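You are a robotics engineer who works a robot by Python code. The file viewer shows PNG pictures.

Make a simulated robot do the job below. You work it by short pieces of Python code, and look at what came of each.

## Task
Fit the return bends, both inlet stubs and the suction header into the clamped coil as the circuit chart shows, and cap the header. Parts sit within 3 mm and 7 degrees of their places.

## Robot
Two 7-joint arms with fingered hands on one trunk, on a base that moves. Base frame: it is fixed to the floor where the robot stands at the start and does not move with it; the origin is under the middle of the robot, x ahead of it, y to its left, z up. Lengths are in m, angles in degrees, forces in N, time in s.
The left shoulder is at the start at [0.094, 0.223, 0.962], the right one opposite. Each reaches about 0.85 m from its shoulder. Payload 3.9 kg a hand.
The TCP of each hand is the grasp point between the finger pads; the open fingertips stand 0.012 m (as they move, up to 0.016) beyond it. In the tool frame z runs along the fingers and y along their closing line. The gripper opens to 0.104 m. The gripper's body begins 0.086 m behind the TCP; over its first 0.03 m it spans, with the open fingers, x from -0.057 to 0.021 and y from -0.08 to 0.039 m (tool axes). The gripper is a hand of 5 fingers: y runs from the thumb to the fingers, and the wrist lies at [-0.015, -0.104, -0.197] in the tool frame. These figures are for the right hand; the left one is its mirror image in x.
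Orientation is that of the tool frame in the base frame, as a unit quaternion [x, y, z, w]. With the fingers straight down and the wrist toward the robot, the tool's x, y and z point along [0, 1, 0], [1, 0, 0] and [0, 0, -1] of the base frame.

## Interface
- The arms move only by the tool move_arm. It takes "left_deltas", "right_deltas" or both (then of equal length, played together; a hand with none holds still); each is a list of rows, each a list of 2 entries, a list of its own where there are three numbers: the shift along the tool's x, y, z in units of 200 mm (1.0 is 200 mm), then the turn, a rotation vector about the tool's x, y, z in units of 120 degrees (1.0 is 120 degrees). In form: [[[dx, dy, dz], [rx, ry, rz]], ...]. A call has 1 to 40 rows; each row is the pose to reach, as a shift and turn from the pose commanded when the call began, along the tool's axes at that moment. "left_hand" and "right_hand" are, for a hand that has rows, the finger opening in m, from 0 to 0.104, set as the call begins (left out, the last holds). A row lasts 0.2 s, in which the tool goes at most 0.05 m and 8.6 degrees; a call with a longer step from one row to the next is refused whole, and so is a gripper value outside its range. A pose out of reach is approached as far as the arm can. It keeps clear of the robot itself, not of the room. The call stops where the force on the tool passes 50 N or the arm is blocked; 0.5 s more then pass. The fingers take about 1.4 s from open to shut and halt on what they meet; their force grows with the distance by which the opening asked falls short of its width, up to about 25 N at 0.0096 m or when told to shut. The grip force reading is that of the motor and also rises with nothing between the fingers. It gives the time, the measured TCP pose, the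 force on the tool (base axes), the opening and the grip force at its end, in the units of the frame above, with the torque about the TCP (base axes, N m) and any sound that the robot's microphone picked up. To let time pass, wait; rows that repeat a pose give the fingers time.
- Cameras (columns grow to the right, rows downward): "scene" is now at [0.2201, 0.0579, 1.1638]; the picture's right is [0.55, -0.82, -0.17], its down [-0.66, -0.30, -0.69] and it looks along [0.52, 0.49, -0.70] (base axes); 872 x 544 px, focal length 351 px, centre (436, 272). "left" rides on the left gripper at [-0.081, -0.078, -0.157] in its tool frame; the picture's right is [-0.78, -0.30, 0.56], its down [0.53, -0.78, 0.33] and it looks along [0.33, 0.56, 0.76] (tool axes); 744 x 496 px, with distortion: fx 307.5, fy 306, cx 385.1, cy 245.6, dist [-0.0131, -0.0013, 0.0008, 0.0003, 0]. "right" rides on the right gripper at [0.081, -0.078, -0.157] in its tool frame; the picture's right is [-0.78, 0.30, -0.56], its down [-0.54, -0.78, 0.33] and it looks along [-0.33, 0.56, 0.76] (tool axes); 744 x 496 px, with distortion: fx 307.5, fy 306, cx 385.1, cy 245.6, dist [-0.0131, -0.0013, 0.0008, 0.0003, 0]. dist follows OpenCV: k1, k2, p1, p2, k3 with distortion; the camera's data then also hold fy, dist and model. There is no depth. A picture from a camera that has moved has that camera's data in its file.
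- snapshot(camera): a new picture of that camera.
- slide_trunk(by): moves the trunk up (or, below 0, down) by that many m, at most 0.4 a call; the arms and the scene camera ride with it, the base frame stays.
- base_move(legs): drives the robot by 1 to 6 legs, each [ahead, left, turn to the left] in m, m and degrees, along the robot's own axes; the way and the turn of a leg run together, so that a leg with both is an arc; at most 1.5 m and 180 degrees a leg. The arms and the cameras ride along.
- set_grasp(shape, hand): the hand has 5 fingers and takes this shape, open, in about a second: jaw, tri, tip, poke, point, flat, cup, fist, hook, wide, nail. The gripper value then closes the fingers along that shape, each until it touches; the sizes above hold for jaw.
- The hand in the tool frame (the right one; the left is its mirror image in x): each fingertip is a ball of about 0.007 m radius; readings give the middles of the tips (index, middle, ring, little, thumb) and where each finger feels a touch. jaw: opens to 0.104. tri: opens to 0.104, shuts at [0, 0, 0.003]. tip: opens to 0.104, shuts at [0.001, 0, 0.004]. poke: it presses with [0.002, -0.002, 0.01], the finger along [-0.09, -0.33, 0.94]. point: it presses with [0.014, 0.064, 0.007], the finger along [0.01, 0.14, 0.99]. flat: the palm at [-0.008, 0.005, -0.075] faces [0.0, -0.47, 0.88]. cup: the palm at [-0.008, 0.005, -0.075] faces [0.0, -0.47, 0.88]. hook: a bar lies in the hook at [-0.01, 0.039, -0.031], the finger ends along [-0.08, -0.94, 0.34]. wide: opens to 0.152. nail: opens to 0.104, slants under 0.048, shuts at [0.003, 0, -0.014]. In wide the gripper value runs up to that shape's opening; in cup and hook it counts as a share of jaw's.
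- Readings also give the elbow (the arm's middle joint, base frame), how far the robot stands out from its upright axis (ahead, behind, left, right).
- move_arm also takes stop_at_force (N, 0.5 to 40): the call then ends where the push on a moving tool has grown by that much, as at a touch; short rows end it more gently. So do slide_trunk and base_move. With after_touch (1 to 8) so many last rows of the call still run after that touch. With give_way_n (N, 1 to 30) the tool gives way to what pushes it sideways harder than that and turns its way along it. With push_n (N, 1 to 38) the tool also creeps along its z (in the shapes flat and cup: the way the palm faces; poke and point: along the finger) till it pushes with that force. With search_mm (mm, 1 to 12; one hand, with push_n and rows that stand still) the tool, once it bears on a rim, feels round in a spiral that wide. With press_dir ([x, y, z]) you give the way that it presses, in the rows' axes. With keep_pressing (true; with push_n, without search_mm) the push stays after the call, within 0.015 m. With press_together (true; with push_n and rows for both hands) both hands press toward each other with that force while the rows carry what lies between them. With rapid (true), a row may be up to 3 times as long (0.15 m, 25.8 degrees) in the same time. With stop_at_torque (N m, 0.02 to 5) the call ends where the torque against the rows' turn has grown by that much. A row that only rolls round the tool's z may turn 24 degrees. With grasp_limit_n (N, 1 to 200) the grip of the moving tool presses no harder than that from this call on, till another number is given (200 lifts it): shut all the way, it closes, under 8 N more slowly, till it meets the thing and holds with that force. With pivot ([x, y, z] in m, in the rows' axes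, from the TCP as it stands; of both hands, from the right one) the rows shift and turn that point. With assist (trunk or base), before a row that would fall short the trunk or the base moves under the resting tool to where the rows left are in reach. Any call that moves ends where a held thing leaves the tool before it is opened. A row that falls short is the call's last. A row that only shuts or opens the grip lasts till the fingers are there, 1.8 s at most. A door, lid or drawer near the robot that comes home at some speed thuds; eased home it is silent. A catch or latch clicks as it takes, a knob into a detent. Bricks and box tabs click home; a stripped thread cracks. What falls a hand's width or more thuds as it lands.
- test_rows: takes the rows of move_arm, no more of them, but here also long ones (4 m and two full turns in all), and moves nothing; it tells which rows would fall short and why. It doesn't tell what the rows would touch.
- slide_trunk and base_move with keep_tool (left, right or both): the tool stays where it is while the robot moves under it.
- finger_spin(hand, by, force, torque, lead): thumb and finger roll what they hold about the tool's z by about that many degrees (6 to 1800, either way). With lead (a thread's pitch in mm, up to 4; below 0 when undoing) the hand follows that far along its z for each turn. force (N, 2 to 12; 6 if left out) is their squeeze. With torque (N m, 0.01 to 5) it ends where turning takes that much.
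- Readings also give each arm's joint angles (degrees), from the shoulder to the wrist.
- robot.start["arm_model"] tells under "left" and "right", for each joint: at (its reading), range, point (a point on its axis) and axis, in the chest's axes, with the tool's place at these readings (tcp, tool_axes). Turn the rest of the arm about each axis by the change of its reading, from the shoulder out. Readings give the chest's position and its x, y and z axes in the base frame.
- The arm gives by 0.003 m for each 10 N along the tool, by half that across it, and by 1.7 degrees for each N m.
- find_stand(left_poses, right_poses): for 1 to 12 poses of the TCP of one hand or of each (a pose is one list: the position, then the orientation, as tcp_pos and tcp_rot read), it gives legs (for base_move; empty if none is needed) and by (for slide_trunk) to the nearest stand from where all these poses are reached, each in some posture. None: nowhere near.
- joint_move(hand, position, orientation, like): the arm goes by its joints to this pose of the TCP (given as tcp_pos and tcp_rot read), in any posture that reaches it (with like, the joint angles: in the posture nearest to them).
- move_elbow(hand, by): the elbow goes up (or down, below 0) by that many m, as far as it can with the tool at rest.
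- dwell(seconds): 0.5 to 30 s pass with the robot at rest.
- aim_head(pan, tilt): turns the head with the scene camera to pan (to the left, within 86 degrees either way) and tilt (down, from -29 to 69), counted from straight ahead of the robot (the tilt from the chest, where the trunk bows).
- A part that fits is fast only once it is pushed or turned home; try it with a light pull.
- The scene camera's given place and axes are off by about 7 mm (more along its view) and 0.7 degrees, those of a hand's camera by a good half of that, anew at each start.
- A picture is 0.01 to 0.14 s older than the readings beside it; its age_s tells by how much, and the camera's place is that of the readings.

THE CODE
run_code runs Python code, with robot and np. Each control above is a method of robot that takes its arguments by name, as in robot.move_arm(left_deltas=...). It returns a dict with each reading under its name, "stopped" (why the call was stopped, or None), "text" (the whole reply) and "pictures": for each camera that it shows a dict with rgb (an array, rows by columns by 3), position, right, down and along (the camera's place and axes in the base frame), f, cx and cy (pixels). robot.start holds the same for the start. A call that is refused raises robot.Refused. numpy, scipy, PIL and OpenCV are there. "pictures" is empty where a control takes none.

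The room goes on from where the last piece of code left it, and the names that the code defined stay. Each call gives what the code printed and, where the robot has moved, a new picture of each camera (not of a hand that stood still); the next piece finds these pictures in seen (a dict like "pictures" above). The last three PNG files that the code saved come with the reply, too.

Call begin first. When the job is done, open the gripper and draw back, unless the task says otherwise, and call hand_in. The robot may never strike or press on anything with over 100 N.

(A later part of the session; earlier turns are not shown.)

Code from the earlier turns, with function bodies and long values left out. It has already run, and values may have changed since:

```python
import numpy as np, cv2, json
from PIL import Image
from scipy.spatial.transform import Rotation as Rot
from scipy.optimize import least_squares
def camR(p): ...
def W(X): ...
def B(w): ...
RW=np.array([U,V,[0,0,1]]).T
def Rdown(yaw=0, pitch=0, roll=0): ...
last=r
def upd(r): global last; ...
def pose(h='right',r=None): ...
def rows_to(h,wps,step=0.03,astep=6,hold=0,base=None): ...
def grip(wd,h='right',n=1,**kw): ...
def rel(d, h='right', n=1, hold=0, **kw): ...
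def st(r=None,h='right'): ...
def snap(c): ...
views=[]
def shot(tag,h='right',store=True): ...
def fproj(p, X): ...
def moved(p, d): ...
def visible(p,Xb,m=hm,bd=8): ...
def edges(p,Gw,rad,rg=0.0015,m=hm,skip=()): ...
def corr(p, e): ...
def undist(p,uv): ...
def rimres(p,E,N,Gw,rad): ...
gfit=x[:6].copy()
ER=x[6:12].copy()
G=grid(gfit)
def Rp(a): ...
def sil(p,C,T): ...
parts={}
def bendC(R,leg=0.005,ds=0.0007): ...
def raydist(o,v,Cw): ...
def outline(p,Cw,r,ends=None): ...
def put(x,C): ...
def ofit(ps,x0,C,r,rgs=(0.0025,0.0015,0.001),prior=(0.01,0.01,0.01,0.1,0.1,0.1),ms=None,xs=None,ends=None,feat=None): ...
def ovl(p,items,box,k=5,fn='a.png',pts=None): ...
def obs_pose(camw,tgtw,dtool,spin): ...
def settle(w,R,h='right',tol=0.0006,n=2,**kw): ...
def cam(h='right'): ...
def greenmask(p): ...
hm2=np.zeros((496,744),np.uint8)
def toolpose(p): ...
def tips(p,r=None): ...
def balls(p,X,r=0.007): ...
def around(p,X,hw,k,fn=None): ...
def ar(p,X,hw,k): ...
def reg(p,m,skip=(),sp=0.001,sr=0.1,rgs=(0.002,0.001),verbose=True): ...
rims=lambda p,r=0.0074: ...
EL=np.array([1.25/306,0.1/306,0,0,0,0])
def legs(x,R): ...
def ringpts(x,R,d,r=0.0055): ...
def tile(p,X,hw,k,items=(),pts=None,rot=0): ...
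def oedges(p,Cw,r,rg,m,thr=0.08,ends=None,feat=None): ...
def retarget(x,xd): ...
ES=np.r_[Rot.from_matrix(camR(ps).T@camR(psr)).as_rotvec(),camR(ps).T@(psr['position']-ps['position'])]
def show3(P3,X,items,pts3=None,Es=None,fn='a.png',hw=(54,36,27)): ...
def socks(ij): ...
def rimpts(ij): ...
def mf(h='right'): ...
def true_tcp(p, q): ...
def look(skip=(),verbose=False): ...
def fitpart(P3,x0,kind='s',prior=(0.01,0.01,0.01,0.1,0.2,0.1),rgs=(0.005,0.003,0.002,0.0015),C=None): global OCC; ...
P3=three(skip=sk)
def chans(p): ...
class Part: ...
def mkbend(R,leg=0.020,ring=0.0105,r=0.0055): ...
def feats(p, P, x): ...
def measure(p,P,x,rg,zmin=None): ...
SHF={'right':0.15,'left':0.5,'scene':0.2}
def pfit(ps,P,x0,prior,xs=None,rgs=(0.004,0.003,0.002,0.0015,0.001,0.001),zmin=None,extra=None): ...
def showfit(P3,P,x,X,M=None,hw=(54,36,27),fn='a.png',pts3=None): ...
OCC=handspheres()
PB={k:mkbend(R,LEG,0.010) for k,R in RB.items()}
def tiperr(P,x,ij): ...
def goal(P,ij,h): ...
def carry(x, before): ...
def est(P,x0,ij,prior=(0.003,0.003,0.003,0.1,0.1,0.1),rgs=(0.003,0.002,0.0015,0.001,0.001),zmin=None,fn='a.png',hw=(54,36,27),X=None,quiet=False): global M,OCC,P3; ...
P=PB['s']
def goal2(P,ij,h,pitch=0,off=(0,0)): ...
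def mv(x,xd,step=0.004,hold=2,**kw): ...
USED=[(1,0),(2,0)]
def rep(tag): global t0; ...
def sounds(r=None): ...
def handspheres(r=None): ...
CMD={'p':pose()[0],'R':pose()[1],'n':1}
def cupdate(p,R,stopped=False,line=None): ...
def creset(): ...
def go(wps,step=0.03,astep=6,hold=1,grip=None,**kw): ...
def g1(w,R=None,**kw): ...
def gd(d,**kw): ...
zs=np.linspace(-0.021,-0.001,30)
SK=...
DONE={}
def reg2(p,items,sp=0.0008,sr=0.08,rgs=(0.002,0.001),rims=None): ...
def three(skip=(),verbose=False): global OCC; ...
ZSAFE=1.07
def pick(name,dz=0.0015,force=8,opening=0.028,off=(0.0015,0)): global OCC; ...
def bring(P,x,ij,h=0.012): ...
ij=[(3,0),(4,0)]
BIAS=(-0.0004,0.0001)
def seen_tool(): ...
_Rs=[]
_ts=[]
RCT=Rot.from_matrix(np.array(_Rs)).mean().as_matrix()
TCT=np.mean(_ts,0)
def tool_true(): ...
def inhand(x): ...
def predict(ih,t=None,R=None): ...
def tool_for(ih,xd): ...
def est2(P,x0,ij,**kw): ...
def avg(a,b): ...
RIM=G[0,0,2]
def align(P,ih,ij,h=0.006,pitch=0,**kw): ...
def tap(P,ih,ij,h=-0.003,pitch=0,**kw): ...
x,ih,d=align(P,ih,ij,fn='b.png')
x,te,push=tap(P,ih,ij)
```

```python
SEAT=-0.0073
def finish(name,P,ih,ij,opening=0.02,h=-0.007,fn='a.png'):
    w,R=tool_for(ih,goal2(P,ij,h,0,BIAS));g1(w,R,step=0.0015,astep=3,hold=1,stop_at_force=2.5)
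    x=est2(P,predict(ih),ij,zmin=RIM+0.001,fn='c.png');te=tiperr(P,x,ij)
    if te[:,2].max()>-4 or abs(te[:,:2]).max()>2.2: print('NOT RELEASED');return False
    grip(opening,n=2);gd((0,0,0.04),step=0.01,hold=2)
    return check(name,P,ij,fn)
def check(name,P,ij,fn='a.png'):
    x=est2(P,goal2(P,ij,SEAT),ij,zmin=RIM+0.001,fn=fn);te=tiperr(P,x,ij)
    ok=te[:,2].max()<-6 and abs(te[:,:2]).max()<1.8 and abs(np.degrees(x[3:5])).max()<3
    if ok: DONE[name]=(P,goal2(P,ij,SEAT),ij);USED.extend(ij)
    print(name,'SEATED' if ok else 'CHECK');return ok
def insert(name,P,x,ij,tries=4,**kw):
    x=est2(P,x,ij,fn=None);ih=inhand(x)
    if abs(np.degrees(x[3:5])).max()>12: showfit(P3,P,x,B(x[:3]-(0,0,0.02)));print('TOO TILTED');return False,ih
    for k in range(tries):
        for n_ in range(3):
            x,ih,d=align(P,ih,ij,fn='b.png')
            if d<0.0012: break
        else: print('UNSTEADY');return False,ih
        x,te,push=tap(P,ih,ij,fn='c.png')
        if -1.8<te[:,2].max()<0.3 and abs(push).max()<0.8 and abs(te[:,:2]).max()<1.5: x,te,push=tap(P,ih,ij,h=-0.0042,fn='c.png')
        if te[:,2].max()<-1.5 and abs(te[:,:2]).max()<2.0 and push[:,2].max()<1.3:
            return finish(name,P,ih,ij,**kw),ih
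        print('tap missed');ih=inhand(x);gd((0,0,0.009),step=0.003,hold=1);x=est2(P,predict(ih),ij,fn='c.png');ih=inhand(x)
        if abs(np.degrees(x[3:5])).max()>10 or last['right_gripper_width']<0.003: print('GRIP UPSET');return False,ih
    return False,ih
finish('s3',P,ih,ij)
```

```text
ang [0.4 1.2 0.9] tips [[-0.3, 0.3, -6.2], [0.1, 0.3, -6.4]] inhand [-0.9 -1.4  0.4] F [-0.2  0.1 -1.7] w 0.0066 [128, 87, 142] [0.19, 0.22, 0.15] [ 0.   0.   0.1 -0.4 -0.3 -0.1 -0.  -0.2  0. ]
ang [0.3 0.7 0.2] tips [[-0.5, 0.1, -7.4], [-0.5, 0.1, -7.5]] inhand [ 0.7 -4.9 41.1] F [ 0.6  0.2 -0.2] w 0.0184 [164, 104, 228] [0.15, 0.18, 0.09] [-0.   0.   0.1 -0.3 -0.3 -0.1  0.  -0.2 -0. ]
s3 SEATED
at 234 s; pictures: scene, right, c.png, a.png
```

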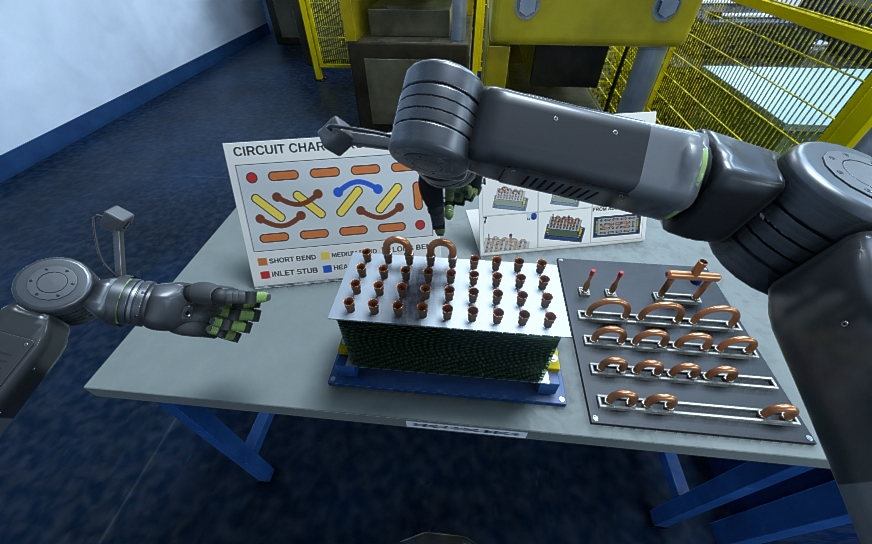

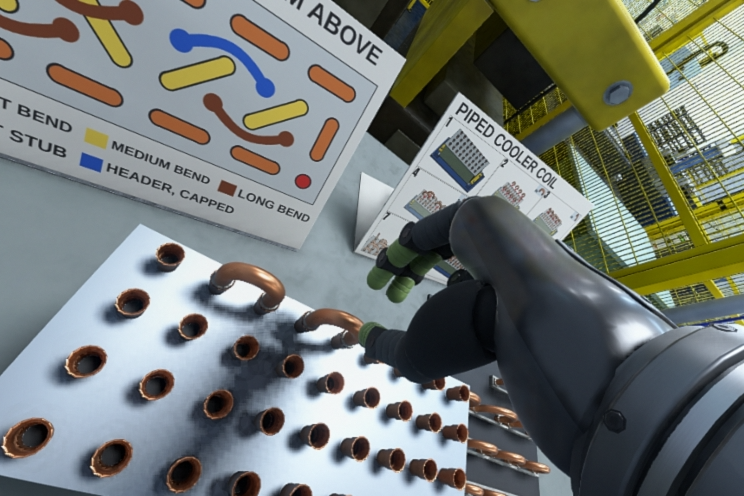

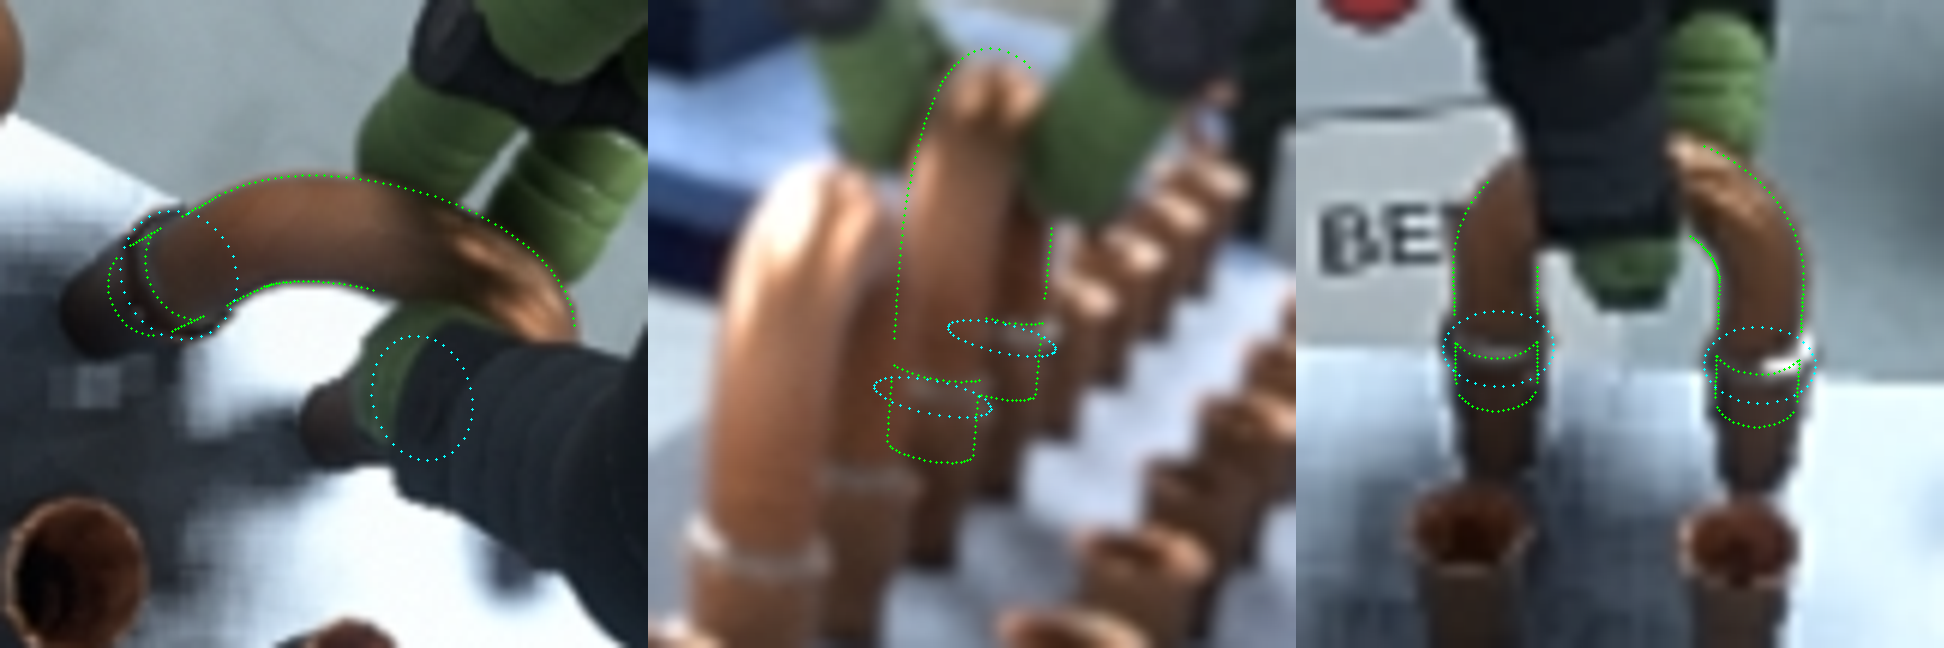

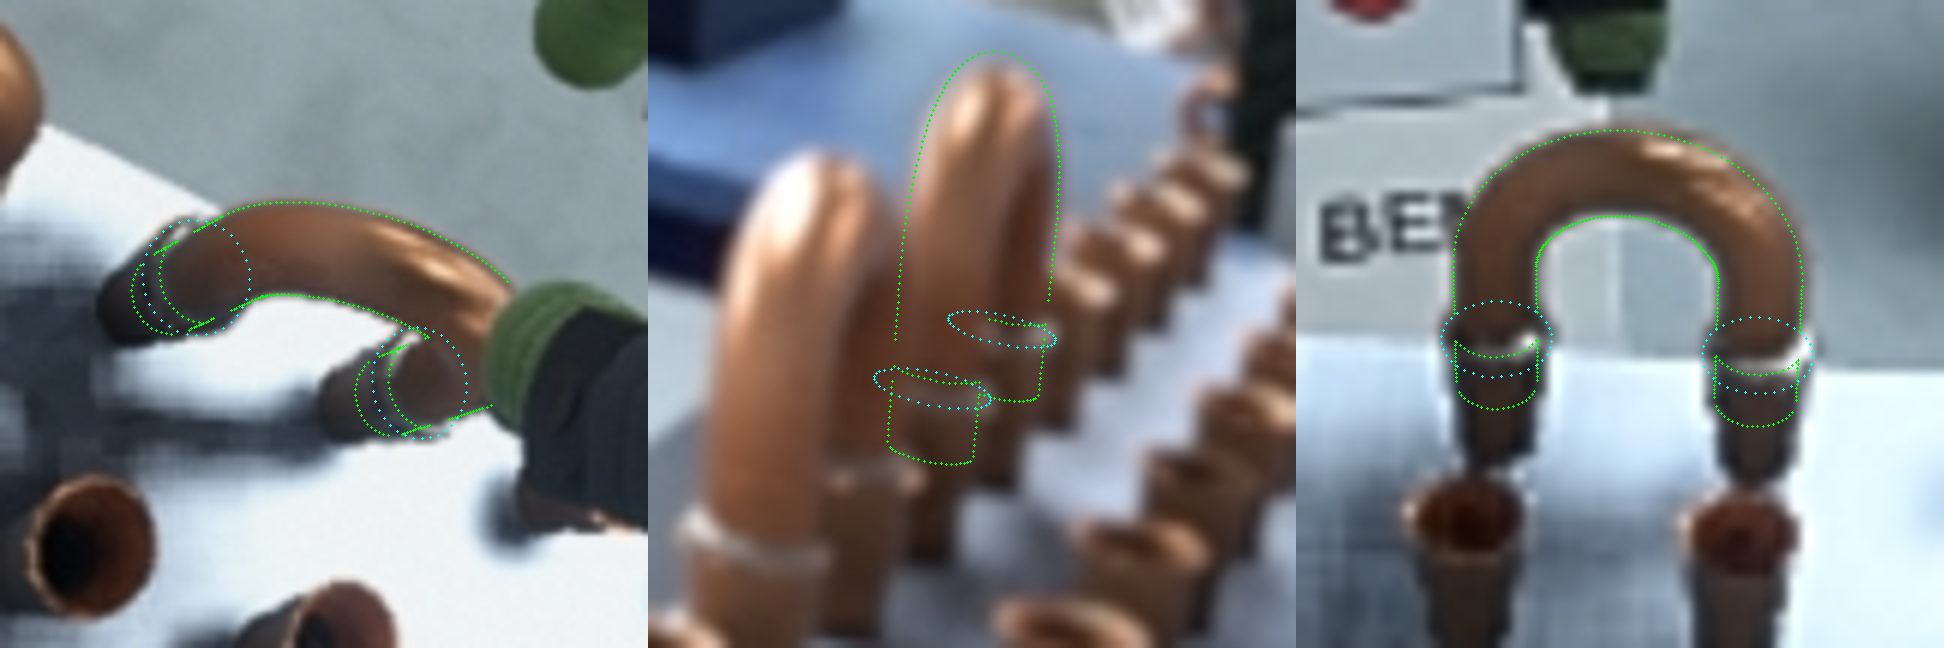

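```python
SK.flat=[]
ij=[(5,0),(6,0)];name='s4'
x=pick(name);x=bring(P,x,ij);st()
ok,ih=insert(name,P,x,ij)
```

```text
tray offset [-0.2  1.3 -0. ] [132] [0.31]
grasp err [1.1 0.9 0.6]
w 0.0059 gf 8.1 touch [[0.0091, 0.0046, 0.0051], [-0.0078, 0.0048, 0.0049], None, None, [-0.0003, -0.0068, 0.0028]]
lifted w 0.006 F [ 0.1 -0.9  1.4]
t 253.7 W [0.6856 0.6253 1.0134] pitch/roll/yaw [ 0.2 -0.1  0.3] F [ 0.   0.1 -0.5] T [-0.02, -0.02, -0.02] w 0.0071 gf 8.0 q [ 93  23 -75 103  55 -96  73]
ang [1.1 3.9 1.5] tips [[-0.3, 0.9, 11.5], [0.4, 1.0, 10.9]] inhand [-1.2 -0.5  2.8] F [ 0.1 -0.4 -0.6] w 0.0071 [133, 126, 212] [0.17, 0.16, 0.16] [-0.   0.   0.1 -0.  -0.3 -0.2  0.1 -0.1 -0. ]
ang [ 0.1  0.4 -0.2] tips [[-0.3, 0.3, 5.1], [-0.6, 0.3, 5.1]] inhand [-0.9 -0.8  1.8] F [-0.   0.4  0. ] w 0.0062 [141, 120, 208] [0.18, 0.33, 0.19] [-0.   0.   0.1  0.2 -0.2  0.   0.  -0.1  0. ]
ang [ 0.1 -1.8  0.3] tips [[0.1, -0.1, -3.7], [0.2, -0.1, -3.8]] inhand [-0.3 -0.8  2.7] F [-0.   0.5  0. ] w 0.0058 [135, 74, 164] [0.18, 0.18, 0.2] [-0.   0.   0.   0.  -0.3 -0.   0.1 -0.1  0. ]
   pushed in hand [[1.0, 0.0, -0.0], [1.1, 0.0, -0.0]]
ang [-1.4 -1.1  0.6] tips [[-0.0, 0.1, -7.9], [0.2, 0.1, -7.0]] inhand [-0.4 -1.   3.2] F [ 0.7 -0.5 -0.5] w 0.0058 [125, 62, 146] [0.17, 0.23, 0.16] [-0.   0.   0.1 -0.  -0.3 -0.   0.1 -0.   0. ]
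ang [0.2 0.5 0.4] tips [[-0.2, 0.5, -7.2], [-0.1, 0.5, -7.3]] inhand [-0.2 -2.4 40.8] F [0.5 0.1 0.1] w 0.0188 [161, 92, 224] [0.13, 0.18, 0.18] [-0.   0.   0.1 -0.  -0.2 -0.3  0.1 -0.1 -0. ]
s4 SEATED
at 260 s; pictures: scene, right, b.png, c.png, a.png
```

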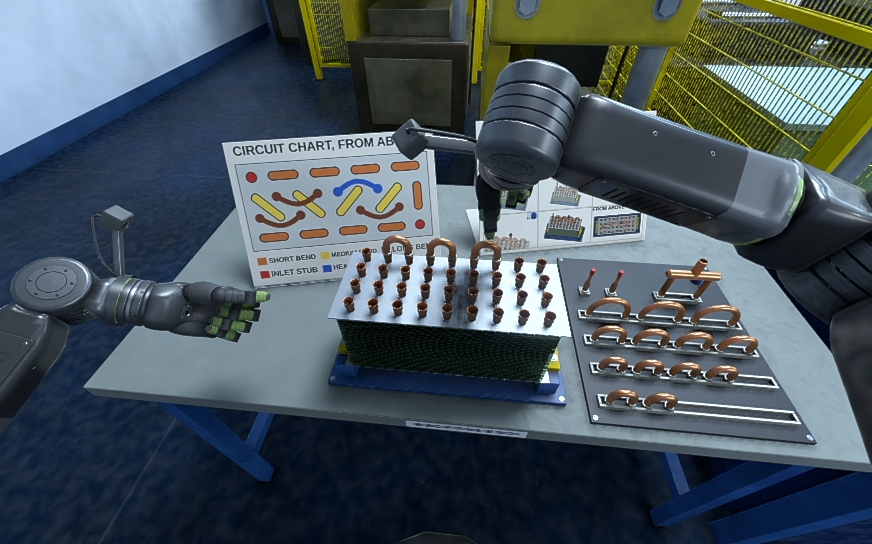

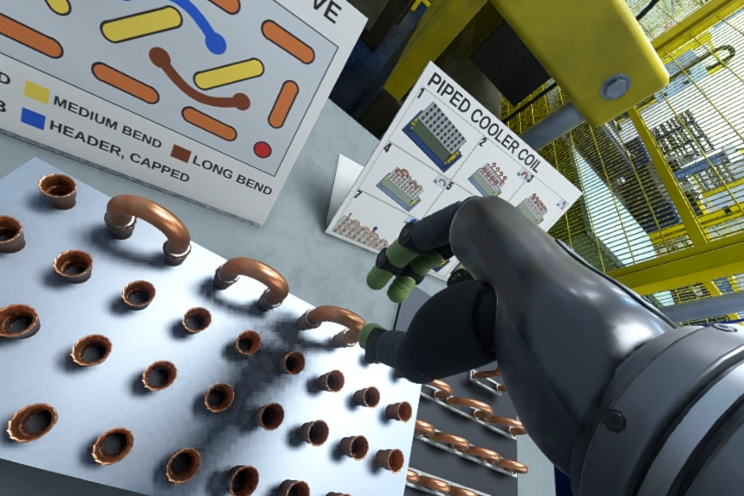

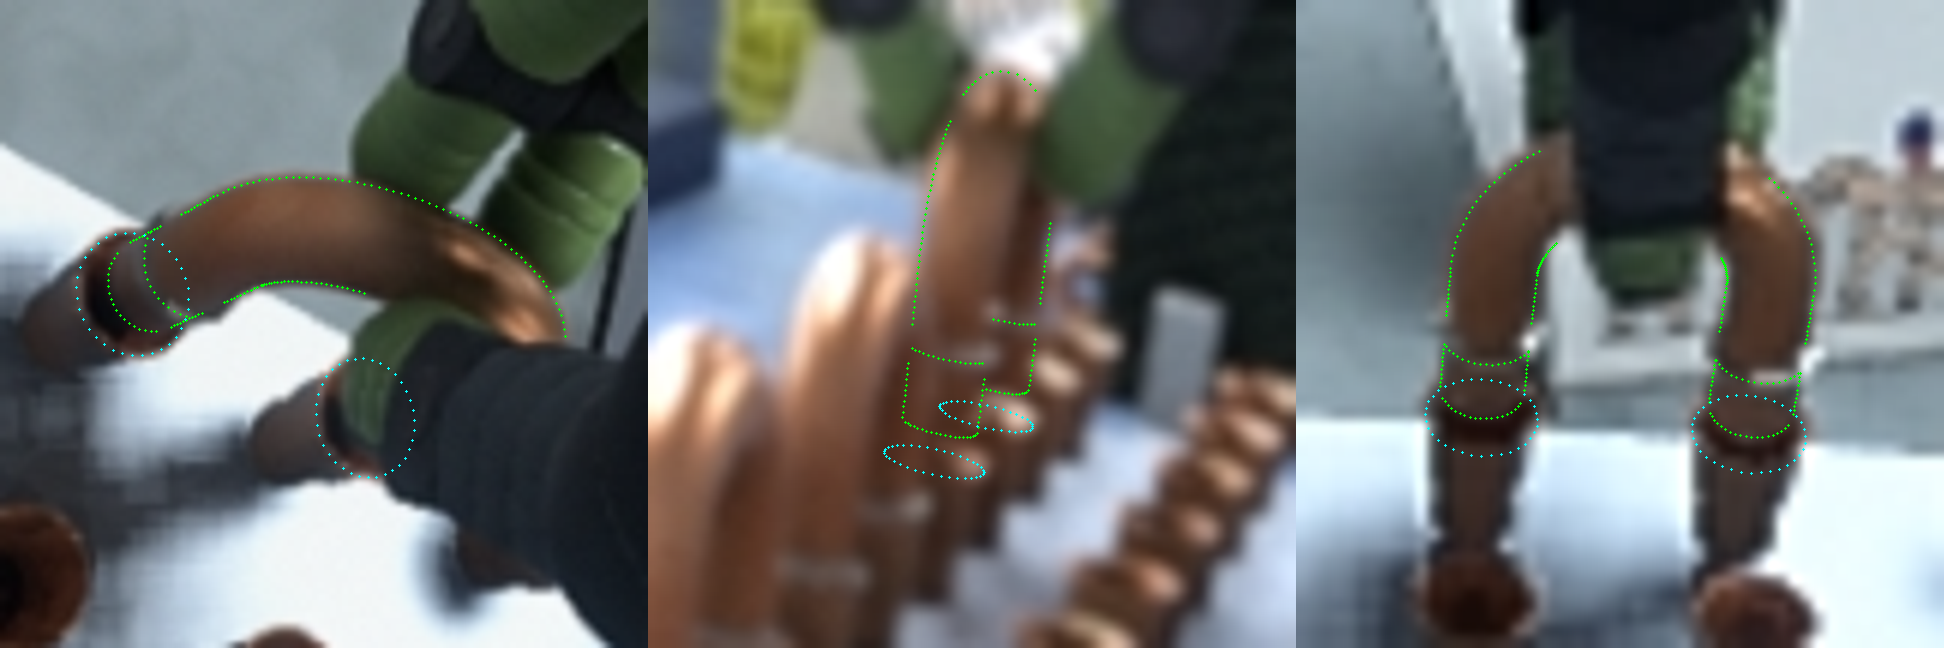

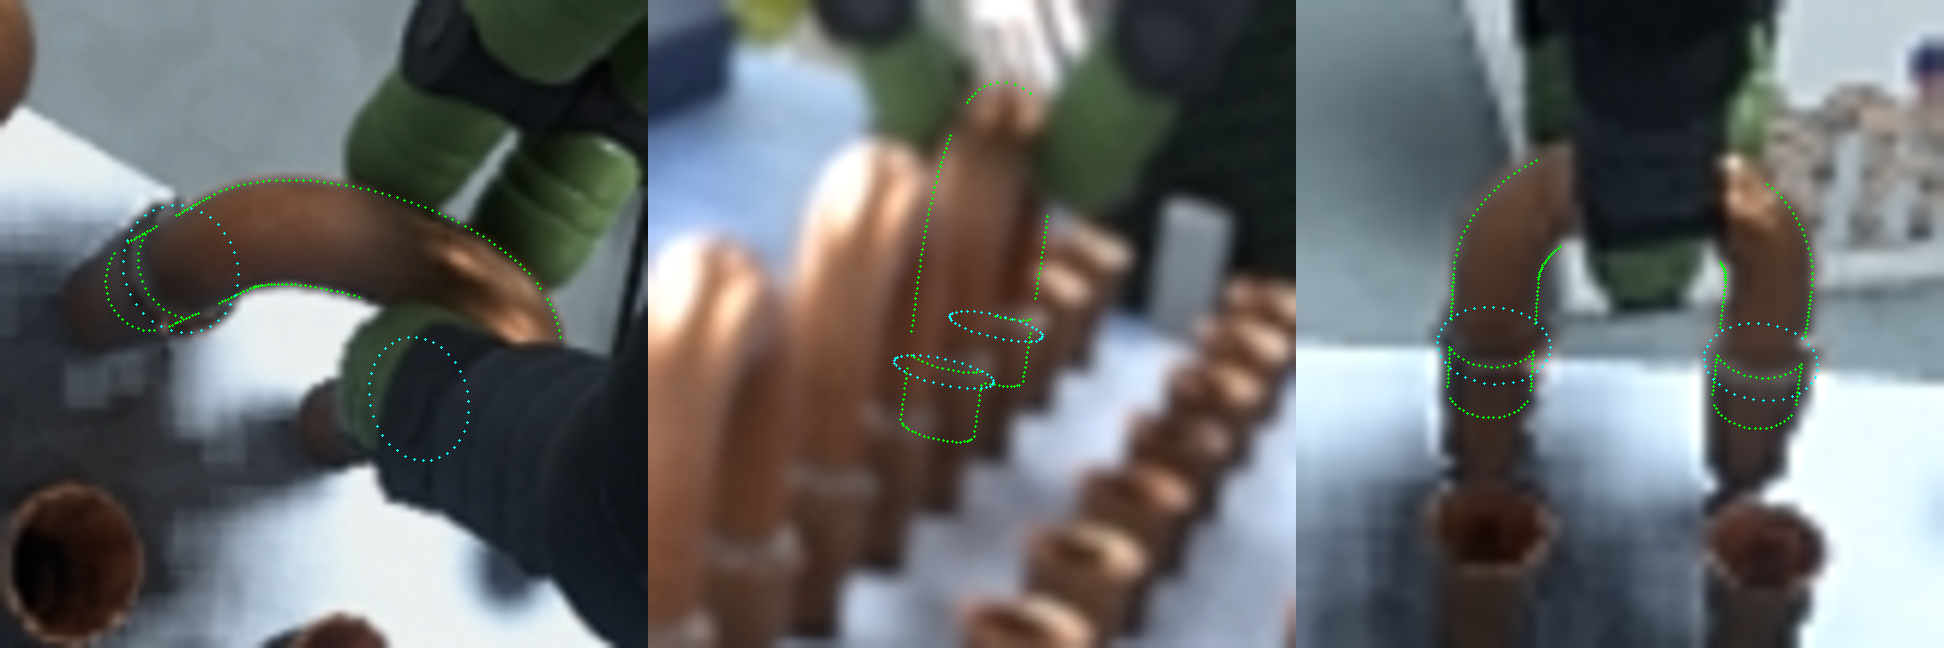

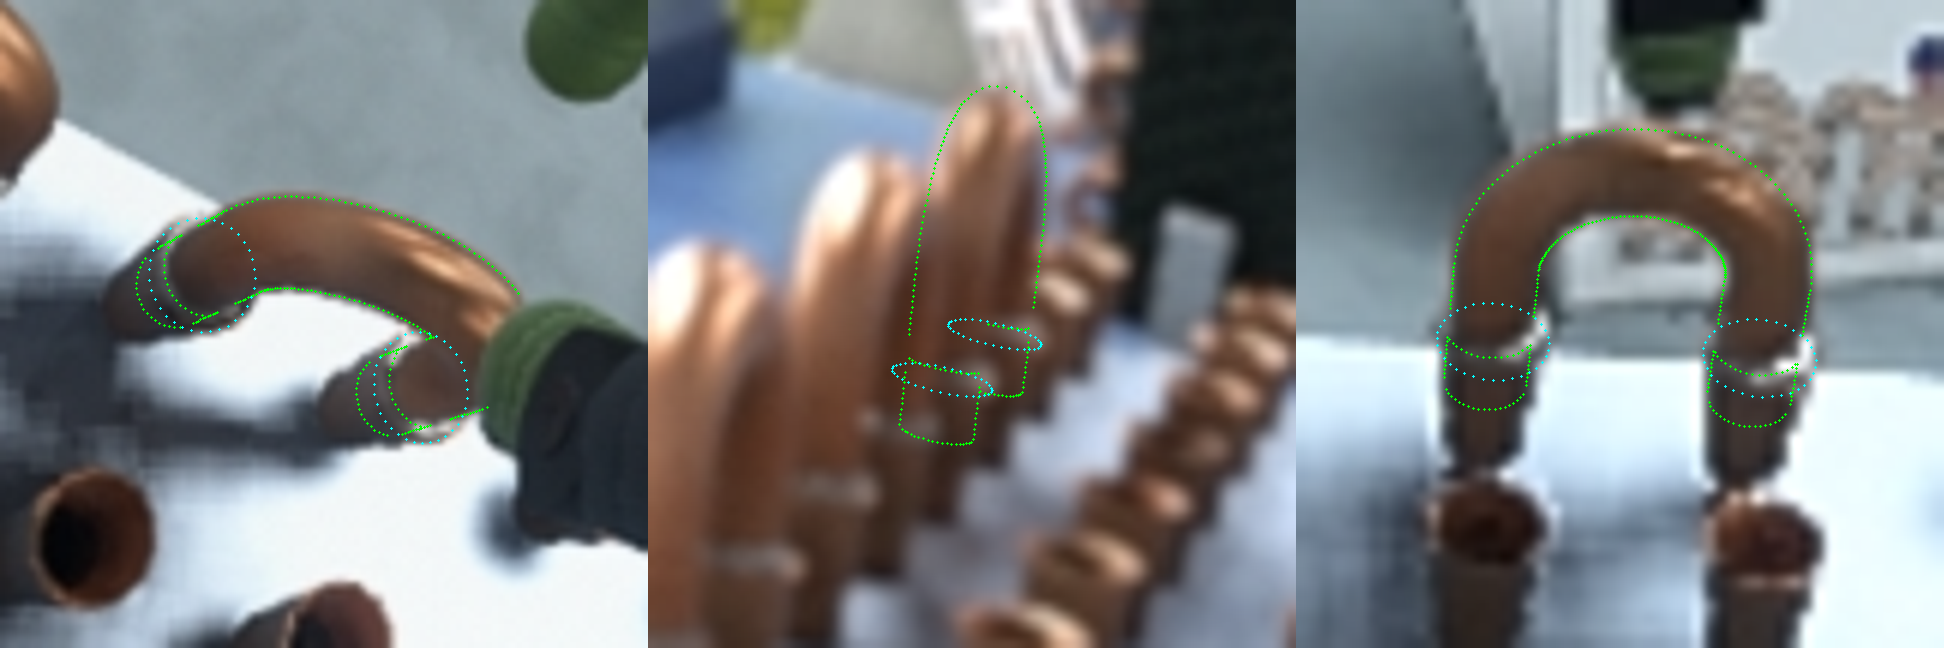

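```python
_showfit=showfit;IMS=[]
def showfit(P3,P,x,X,M=None,hw=(54,36,27),fn='a.png',pts3=None):
    o=_showfit(P3,P,x,X,M,hw,None,pts3);IMS.append(o);del IMS[:-6];return o
def out(n=1,k=0.7): Image.fromarray(cv2.resize(np.vstack(IMS[-n:]),None,fx=k,fy=k,interpolation=cv2.INTER_AREA)).save('a.png')
def cycle(name,ij,**kw):
    global x,ih,P
    P=PB[name[0]];x=pick(name,**kw)
    if not(0.003<last['right_gripper_width']<0.0125 and last.get('right_touch')): print('BAD GRASP');return False
    x=bring(P,x,ij);st();ok,ih=insert(name,P,x,ij);out(1 if ok else 3,0.7 if ok else 0.9);return ok
ij=[(7,0),(8,0)];cycle('s8',ij)
```

```text
tray offset [ 0.5 -0.4 -0. ] [132] [0.26]
grasp err [ 0.9 -0.3 -0.1]
w 0.0059 gf 8.3 touch [[0.009, 0.0047, 0.0052], [-0.0082, 0.0059, 0.0041], None, None, [-0.0001, -0.0072, 0.0033]]
lifted w 0.006 F [ 0.1 -0.1 -0.7]
t 280.1 W [0.6871 0.555  1.0125] pitch/roll/yaw [-0.1 -0.1 -0.3] F [-0.2  0.4 -0.5] T [0.02, -0.02, -0.03] w 0.0052 gf 8.6 q [ 91  34 -71 108  57 -94  68]
ang [-0.3  1.9  2.3] tips [[0.6, 0.9, 11.4], [1.8, 0.9, 11.6]] inhand [-0.  -1.9  1.5] F [-0.3  0.   0. ] w 0.0052 [144, 116, 216] [0.19, 0.21, 0.16] [-0.  -0.   0.2 -0.3  0.1  0.1  0.1 -0.1 -0.1]
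ang [0.  0.2 0.8] tips [[-0.4, 1.0, 5.6], [-0.1, 1.0, 5.5]] inhand [ 0.6 -1.9  0.3] F [ 0.1 -0.  -0.4] w 0.0052 [143, 117, 204] [0.17, 0.26, 0.16] [-0.  -0.   0.2 -0.1  0.1  0.2  0.1 -0.   0. ]
ang [-0.6  1.3  0.3] tips [[-1.6, 0.7, -3.6], [-1.5, 0.7, -3.2]] inhand [-0.3 -0.9  1.5] F [-0.3  0.5 -0.4] w 0.0052 [132, 75, 151] [0.17, 0.14, 0.19] [-0.  -0.   0.1 -0.  -0.1  0.3  0.2 -0.  -0. ]
   pushed in hand [[-0.7, -0.0, -0.1], [-0.7, -0.0, 0.3]]
ang [-0.8  1.5  0.9] tips [[-1.6, 0.7, -7.3], [-1.2, 0.7, -6.8]] inhand [ 0.6 -0.5  2. ] F [ 0.4 -0.3  0.2] w 0.0052 [113, 63, 142] [0.17, 0.17, 0.19] [-0.  -0.   0.1 -0.2 -0.   0.3  0.2 -0.1 -0. ]
ang [-0.1  0.4  0.8] tips [[-0.7, 0.4, -7.1], [-0.4, 0.4, -7.1]] inhand [ 1.3 -2.2 41. ] F [-0.6  0.   0.5] w 0.0223 [153, 102, 234] [0.14, 0.16, 0.18] [-0.  -0.   0.1 -0.2  0.2  0.2  0.1 -0.1  0. ]
s8 SEATED
at 287 s; pictures: scene, right, a.png
```

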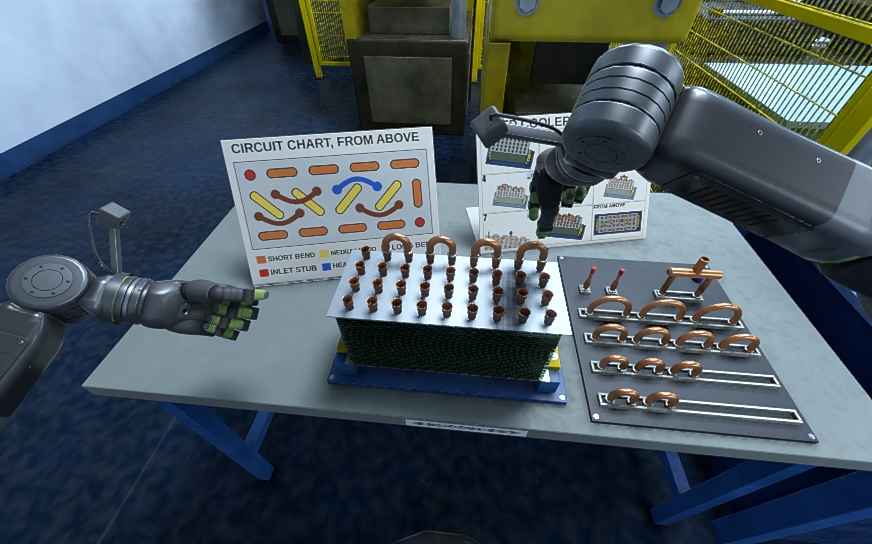

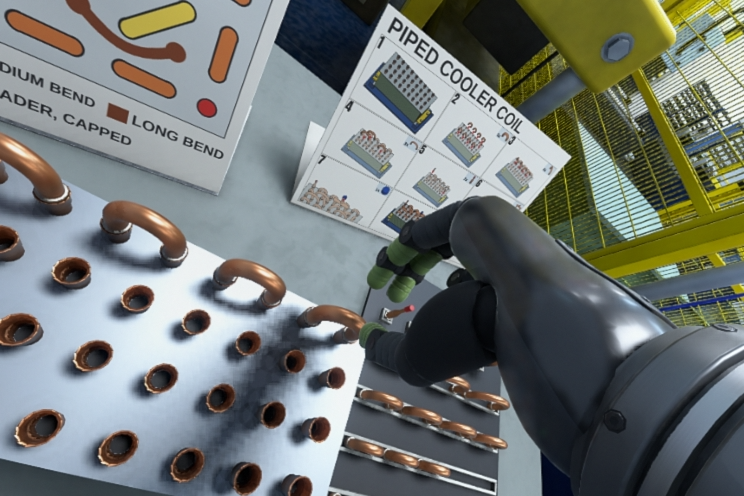

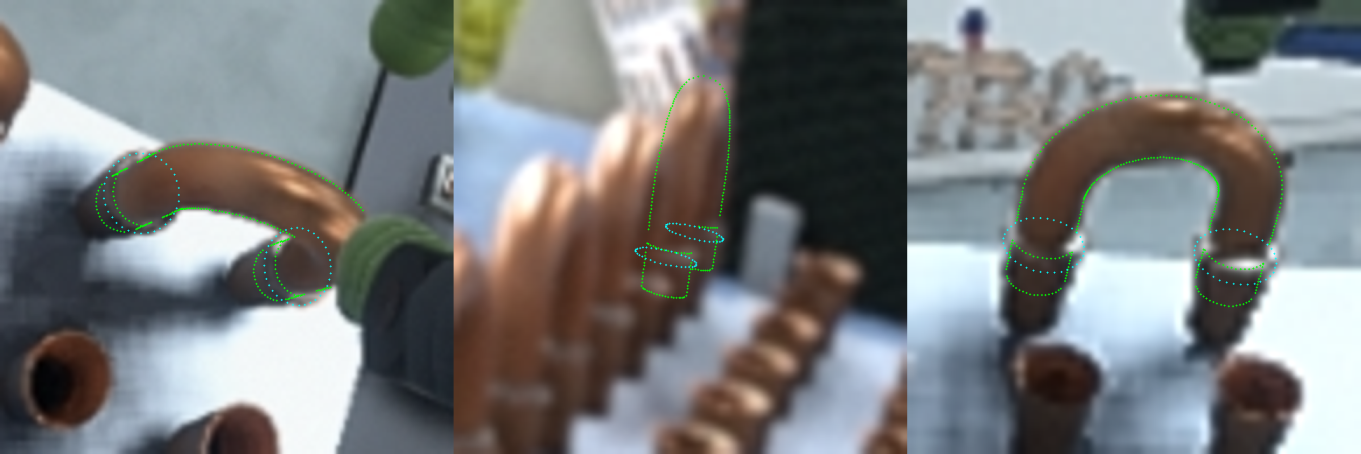

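```python
ij=[(8,2),(8,1)];print(np.degrees(goal(P,ij,0)[5]));cycle('s7',ij)
```

```text
90.22693489056196
tray offset [-0.7  1.1 -0. ] [131] [0.22]
grasp err [-0.6 -0.5 -0.4]
w 0.0082 gf 8.1 touch [[0.0083, 0.004, 0.0042], [-0.0095, 0.0044, 0.0053], None, None, [-0.0002, -0.0082, 0.0035]]
lifted w 0.0073 F [1.2 0.  0. ]
t 304.7 W [0.6323 0.5356 1.0115] pitch/roll/yaw [-0.1  0.  90.2] F [-0.1 -0.7  0.4] T [0.0, -0.02, -0.01] w 0.0067 gf 7.9 q [ 81  41 -57  96 104 -85 -35]
ang [-2.7 -2.3 86.3] tips [[2.1, -2.3, 11.0], [2.0, -4.7, 12.6]] inhand [ 1.8 -4.4  0.3] F [ 0.4 -0.2 -0.7] w 0.0067 [152, 193, 145] [0.17, 0.12, 0.25] [-0.  -0.   0.1 -0.2 -0.3  0.7  0.  -0.1 -0.1]
ang [-0.3  0.2 90.3] tips [[-0.9, -0.5, 5.8], [-0.9, -0.5, 5.9]] inhand [ 1.8 -3.6  0.3] F [-0.1  0.2 -0.4] w 0.0067 [155, 203, 118] [0.22, 0.12, 0.25] [-0.  -0.   0.1 -0.1 -0.2  0.7 -0.  -0.1 -0. ]
ang [-0.4  2.7 89.3] tips [[-0.1, -1.3, -3.3], [-0.1, -1.8, -3.1]] inhand [ 0.3 -3.   0.2] F [ 0.1  0.1 -0.3] w 0.0077 [142, 154, 116] [0.24, 0.17, 0.15] [-0.  -0.   0.2 -0.1 -0.2  0.7  0.  -0.   0.1]
   pushed in hand [[0.4, -1.0, 0.2], [0.4, -1.5, 0.1]]
ang [-0.8  1.4 90.2] tips [[0.0, -0.9, -6.5], [-0.0, -0.9, -6.0]] inhand [-0.1 -3.1  1.8] F [-0.4  0.4 -0.5] w 0.0077 [129, 143, 106] [0.21, 0.16, 0.23] [-0.   0.   0.1  0.  -0.2  0.7 -0.   0.   0.2]
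ang [ 0.2 -0.6 89.5] tips [[0.3, 0.1, -7.5], [0.3, -0.4, -7.6]] inhand [-2.9 -3.1 42. ] F [ 0.2 -0.3  0.2] w 0.0214 [135, 232, 144] [0.18, 0.14, 0.19] [-0.  -0.   0.2 -0.  -0.1  0.7  0.  -0.   0.1]
s7 SEATED
at 311 s; pictures: scene, right, a.png
```

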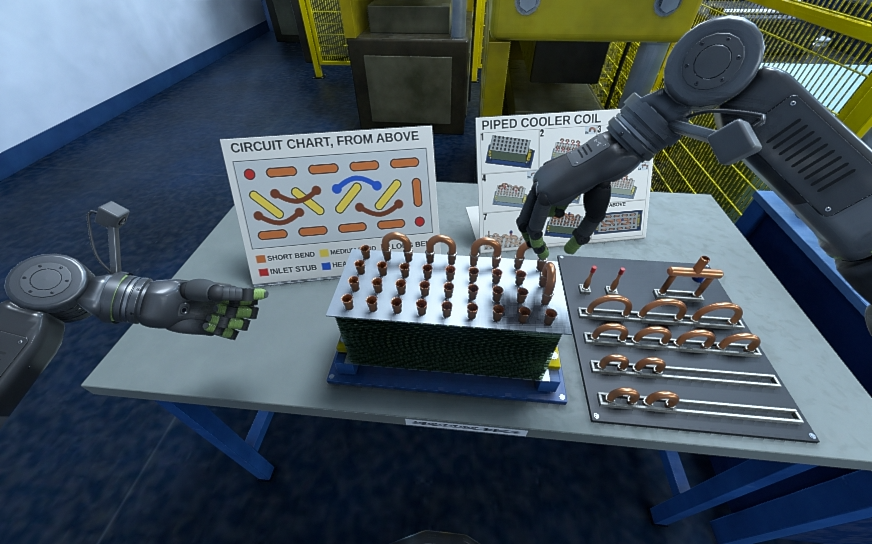

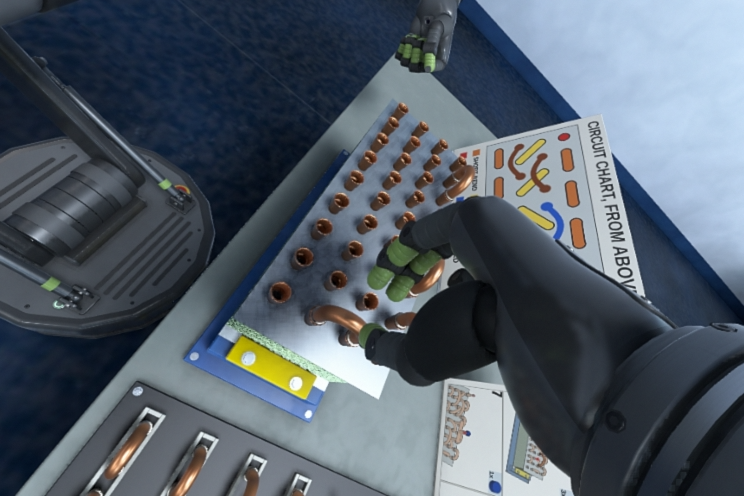

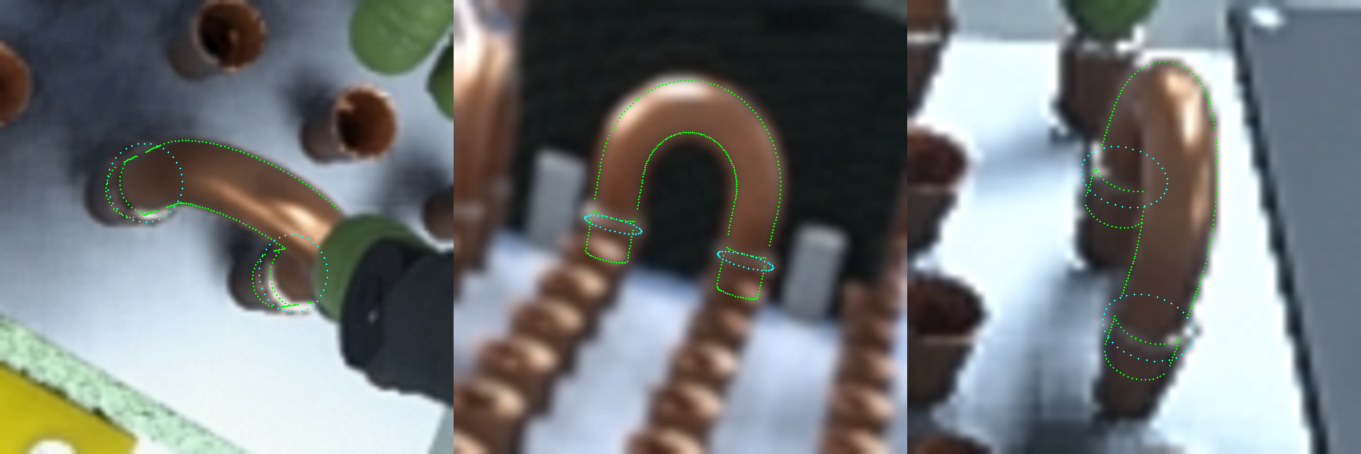

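```python
ij=[(6,3),(7,3)]
if cycle('s6',ij):
    ij=[(4,3),(5,3)]
    if cycle('s1',ij): Image.fromarray(cv2.resize(np.vstack([IMS[-1]]),None,fx=0.7,fy=0.7,interpolation=cv2.INTER_AREA)).save('a.png')
```

```text
tray offset [-0.8  0.4 -0. ] [128] [0.32]
grasp err [-0.7  0.1 -0.6]
w 0.0063 gf 8.3 touch [[0.0086, 0.0048, 0.004], [-0.0089, 0.0036, 0.0056], None, None, [0.0003, -0.007, 0.0026]]
lifted w 0.0065 F [0.6 0.9 0. ]
t 329.0 W [0.579  0.5878 1.0122] pitch/roll/yaw [ 0.   0.2 -0.1] F [-0.4 -1.2  0.2] T [0.0, -0.02, -0.02] w 0.0058 gf 7.8 q [103  33 -83 127  66 -97  92]
ang [-3.4 -0.7 -3.2] tips [[-1.6, -2.7, 10.2], [-3.7, -2.6, 12.3]] inhand [ 0.2 -4.4  1.5] F [ 0.1 -0.2 -0.2] w 0.0058 [92, 139, 176] [0.19, 0.26, 0.26] [-0.   0.   0.1  0.  -0.5  0.2  0.1 -0.1  0. ]
ang [ 1.2 -1.   0.9] tips [[-1.5, 0.8, 6.7], [-1.0, 0.8, 6.0]] inhand [ 0.1 -4.2  1.8] F [-0.1  0.4 -0.2] w 0.0058 [76, 138, 160] [0.19, 0.29, 0.27] [-0.   0.  -0.1 -0.2 -0.3  0.2 -0.  -0.1  0.2]
ang [-1.5 -0.   0.6] tips [[-0.9, 0.4, -2.8], [-0.7, 0.4, -1.9]] inhand [ 0.3 -3.   0.2] F [ 0.9 -0.8 -0.6] w 0.0058 [133, 102, 133] [0.16, 0.33, 0.19] [-0.   0.1  0.1 -0.  -0.6 -0.  -0.  -0.2  0.1]
   pushed in hand [[-0.6, -0.4, 0.4], [-0.5, -0.4, 1.3]]
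tap missed
ang [-0.3 -1.2 -0.1] tips [[-0.5, -0.3, 5.0], [-0.6, -0.3, 5.2]] inhand [-0.3 -2.1  0.6] F [-0.  -0.2 -0.6] w 0.0047 [118, 122, 169] [0.19, 0.28, 0.29] [-0.   0.  -0.   0.  -0.5  0.1 -0.1 -0.1  0.3]
ang [-0.3  0.1  0. ] tips [[-0.6, 0.1, 6.3], [-0.7, 0.1, 6.4]] inhand [-0.9 -2.2  1.6] F [-0.1  0.1  0.1] w 0.0047 [95, 125, 148] [0.15, 0.27, 0.29] [-0.   0.  -0.   0.  -0.4  0.1 -0.  -0.1  0.2]
ang [-0.9 -1.4 -0.5] tips [[-0.3, 0.1, -2.5], [-0.7, 0.1, -2.0]] inhand [ 0.5 -2.6 -0.4] F [-0.1  0.9 -0.5] w 0.0054 [136, 107, 135] [0.15, 0.4, 0.15] [-0.   0.1  0.1 -0.  -0.5 -0.  -0.  -0.2  0.1]
   pushed in hand [[0.5, -0.7, 0.7], [0.2, -0.7, 1.1]]
ang [-0.5 -1.2  0.2] tips [[-0.7, -0.1, -6.3], [-0.7, -0.1, -6.0]] inhand [-0.6 -3.1  1.4] F [0.8 0.4 0.1] w 0.0054 [125, 87, 125] [0.14, 0.22, 0.18] [-0.   0.1  0.1  0.1 -0.5  0.  -0.1 -0.1  0.2]
ang [-0.6 -0.1  0.6] tips [[0.1, -0.3, -7.5], [0.4, -0.3, -7.2]] inhand [-3.  -0.8 42. ] F [-0.2  0.2 -0.1] w 0.0212 [128, 108, 235] [0.19, 0.12, 0.2] [-0.   0.   0.  -0.1 -0.6  0.2  0.  -0.1  0.1]
s6 SEATED
tray offset [-1.3 -1.5 -0. ] [123] [0.22]
grasp err [ 0.3  1.2 -0.1]
w 0.0088 gf 7.8 touch [[0.0086, 0.0046, 0.004], [-0.0076, 0.0039, 0.0046], None, None, [-0.0002, -0.0078, 0.0029]]
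lifted w 0.0074 F [-0.  -0.2  0.7]
t 355.9 W [0.5802 0.6607 1.0127] pitch/roll/yaw [ 0.1 -0.1  0.2] F [ 0.3 -0.  -0.4] T [0.01, -0.01, 0.02] w 0.006 gf 7.7 q [109  20 -88 119  69 -95  98]
ang [ 0.8  0.8 -2. ] tips [[0.3, 2.0, 11.1], [-1.0, 2.1, 10.6]] inhand [-0.8 -2.7  2.3] F [-0.1 -0.1 -0.4] w 0.006 [103, 163, 185] [0.18, 0.26, 0.2] [-0.   0.   0.1 -0.1 -0.2  0.1  0.  -0.1 -0. ]
ang [ 0.8  0.5 -0.2] tips [[-0.1, 0.4, 7.2], [-0.4, 0.4, 6.8]] inhand [-0.1 -2.9  3. ] F [-0.3  0.4 -0.4] w 0.006 [108, 122, 195] [0.19, 0.26, 0.17] [-0.   0.   0.1  0.  -0.3  0.1  0.  -0.   0.2]
ang [ 1.3 -1.5  0.8] tips [[0.3, 0.2, -1.2], [0.6, 0.2, -2.1]] inhand [-0.7 -3.4  2.9] F [0.4 0.4 0.5] w 0.0071 [112, 106, 153] [0.16, 0.2, 0.23] [-0.   0.   0.  -0.  -0.3 -0.1  0.  -0.1  0. ]
   pushed in hand [[1.4, 0.3, 0.5], [1.7, 0.4, -0.3]]
tap missed
ang [-2.3 -0.9 -1.6] tips [[0.9, -2.2, 5.6], [-0.3, -2.1, 7.0]] inhand [ 0.1 -2.6  2. ] F [-0.3  0.   0.4] w 0.0075 [91, 123, 150] [0.11, 0.23, 0.2] [-0.   0.   0.1 -0.1 -0.1 -0.1 -0.  -0.   0. ]
ang [-0.6 -0.1 -0.2] tips [[-0.6, -0.1, 7.1], [-0.8, -0.1, 7.5]] inhand [-0.6 -3.6  3.5] F [-0.1  0.6 -0.2] w 0.0075 [93, 123, 172] [0.16, 0.24, 0.22] [-0.   0.   0.1  0.1 -0.4  0.1  0.  -0.1  0.1]
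ang [ 0.9 -0.6  0.5] tips [[-0.2, 0.7, -4.0], [-0.0, 0.7, -4.6]] inhand [ 0.5 -2.2  2.9] F [-0.1  0.1  0.6] w 0.0073 [109, 98, 138] [0.13, 0.24, 0.19] [-0.   0.   0.1 -0.1 -0.3  0.  -0.1 -0.1  0. ]
   pushed in hand [[0.1, 0.9, 0.6], [0.4, 0.9, -0.2]]
ang [-1.6 -0.7  1. ] tips [[-0.5, -0.0, -8.0], [-0.0, -0.0, -7.0]] inhand [ 1.1 -3.3  2.8] F [ 0.  -0.6 -0.1] w 0.0073 [122, 87, 130] [0.15, 0.19, 0.25] [-0.   0.   0.   0.1 -0.3 -0.  -0.  -0.1  0.1]
ang [-0.3  0.3  0.7] tips [[-0.5, 0.2, -7.2], [-0.3, 0.2, -7.0]] inhand [-2.1 -1.6 42.4] F [ 0.1 -0.1 -0.1] w 0.019 [126, 104, 212] [0.23, 0.22, 0.18] [-0.   0.1  0.1 -0.1 -0.4 -0.   0.  -0.2 -0. ]
s1 SEATED
at 366 s; pictures: scene, right, a.png
```

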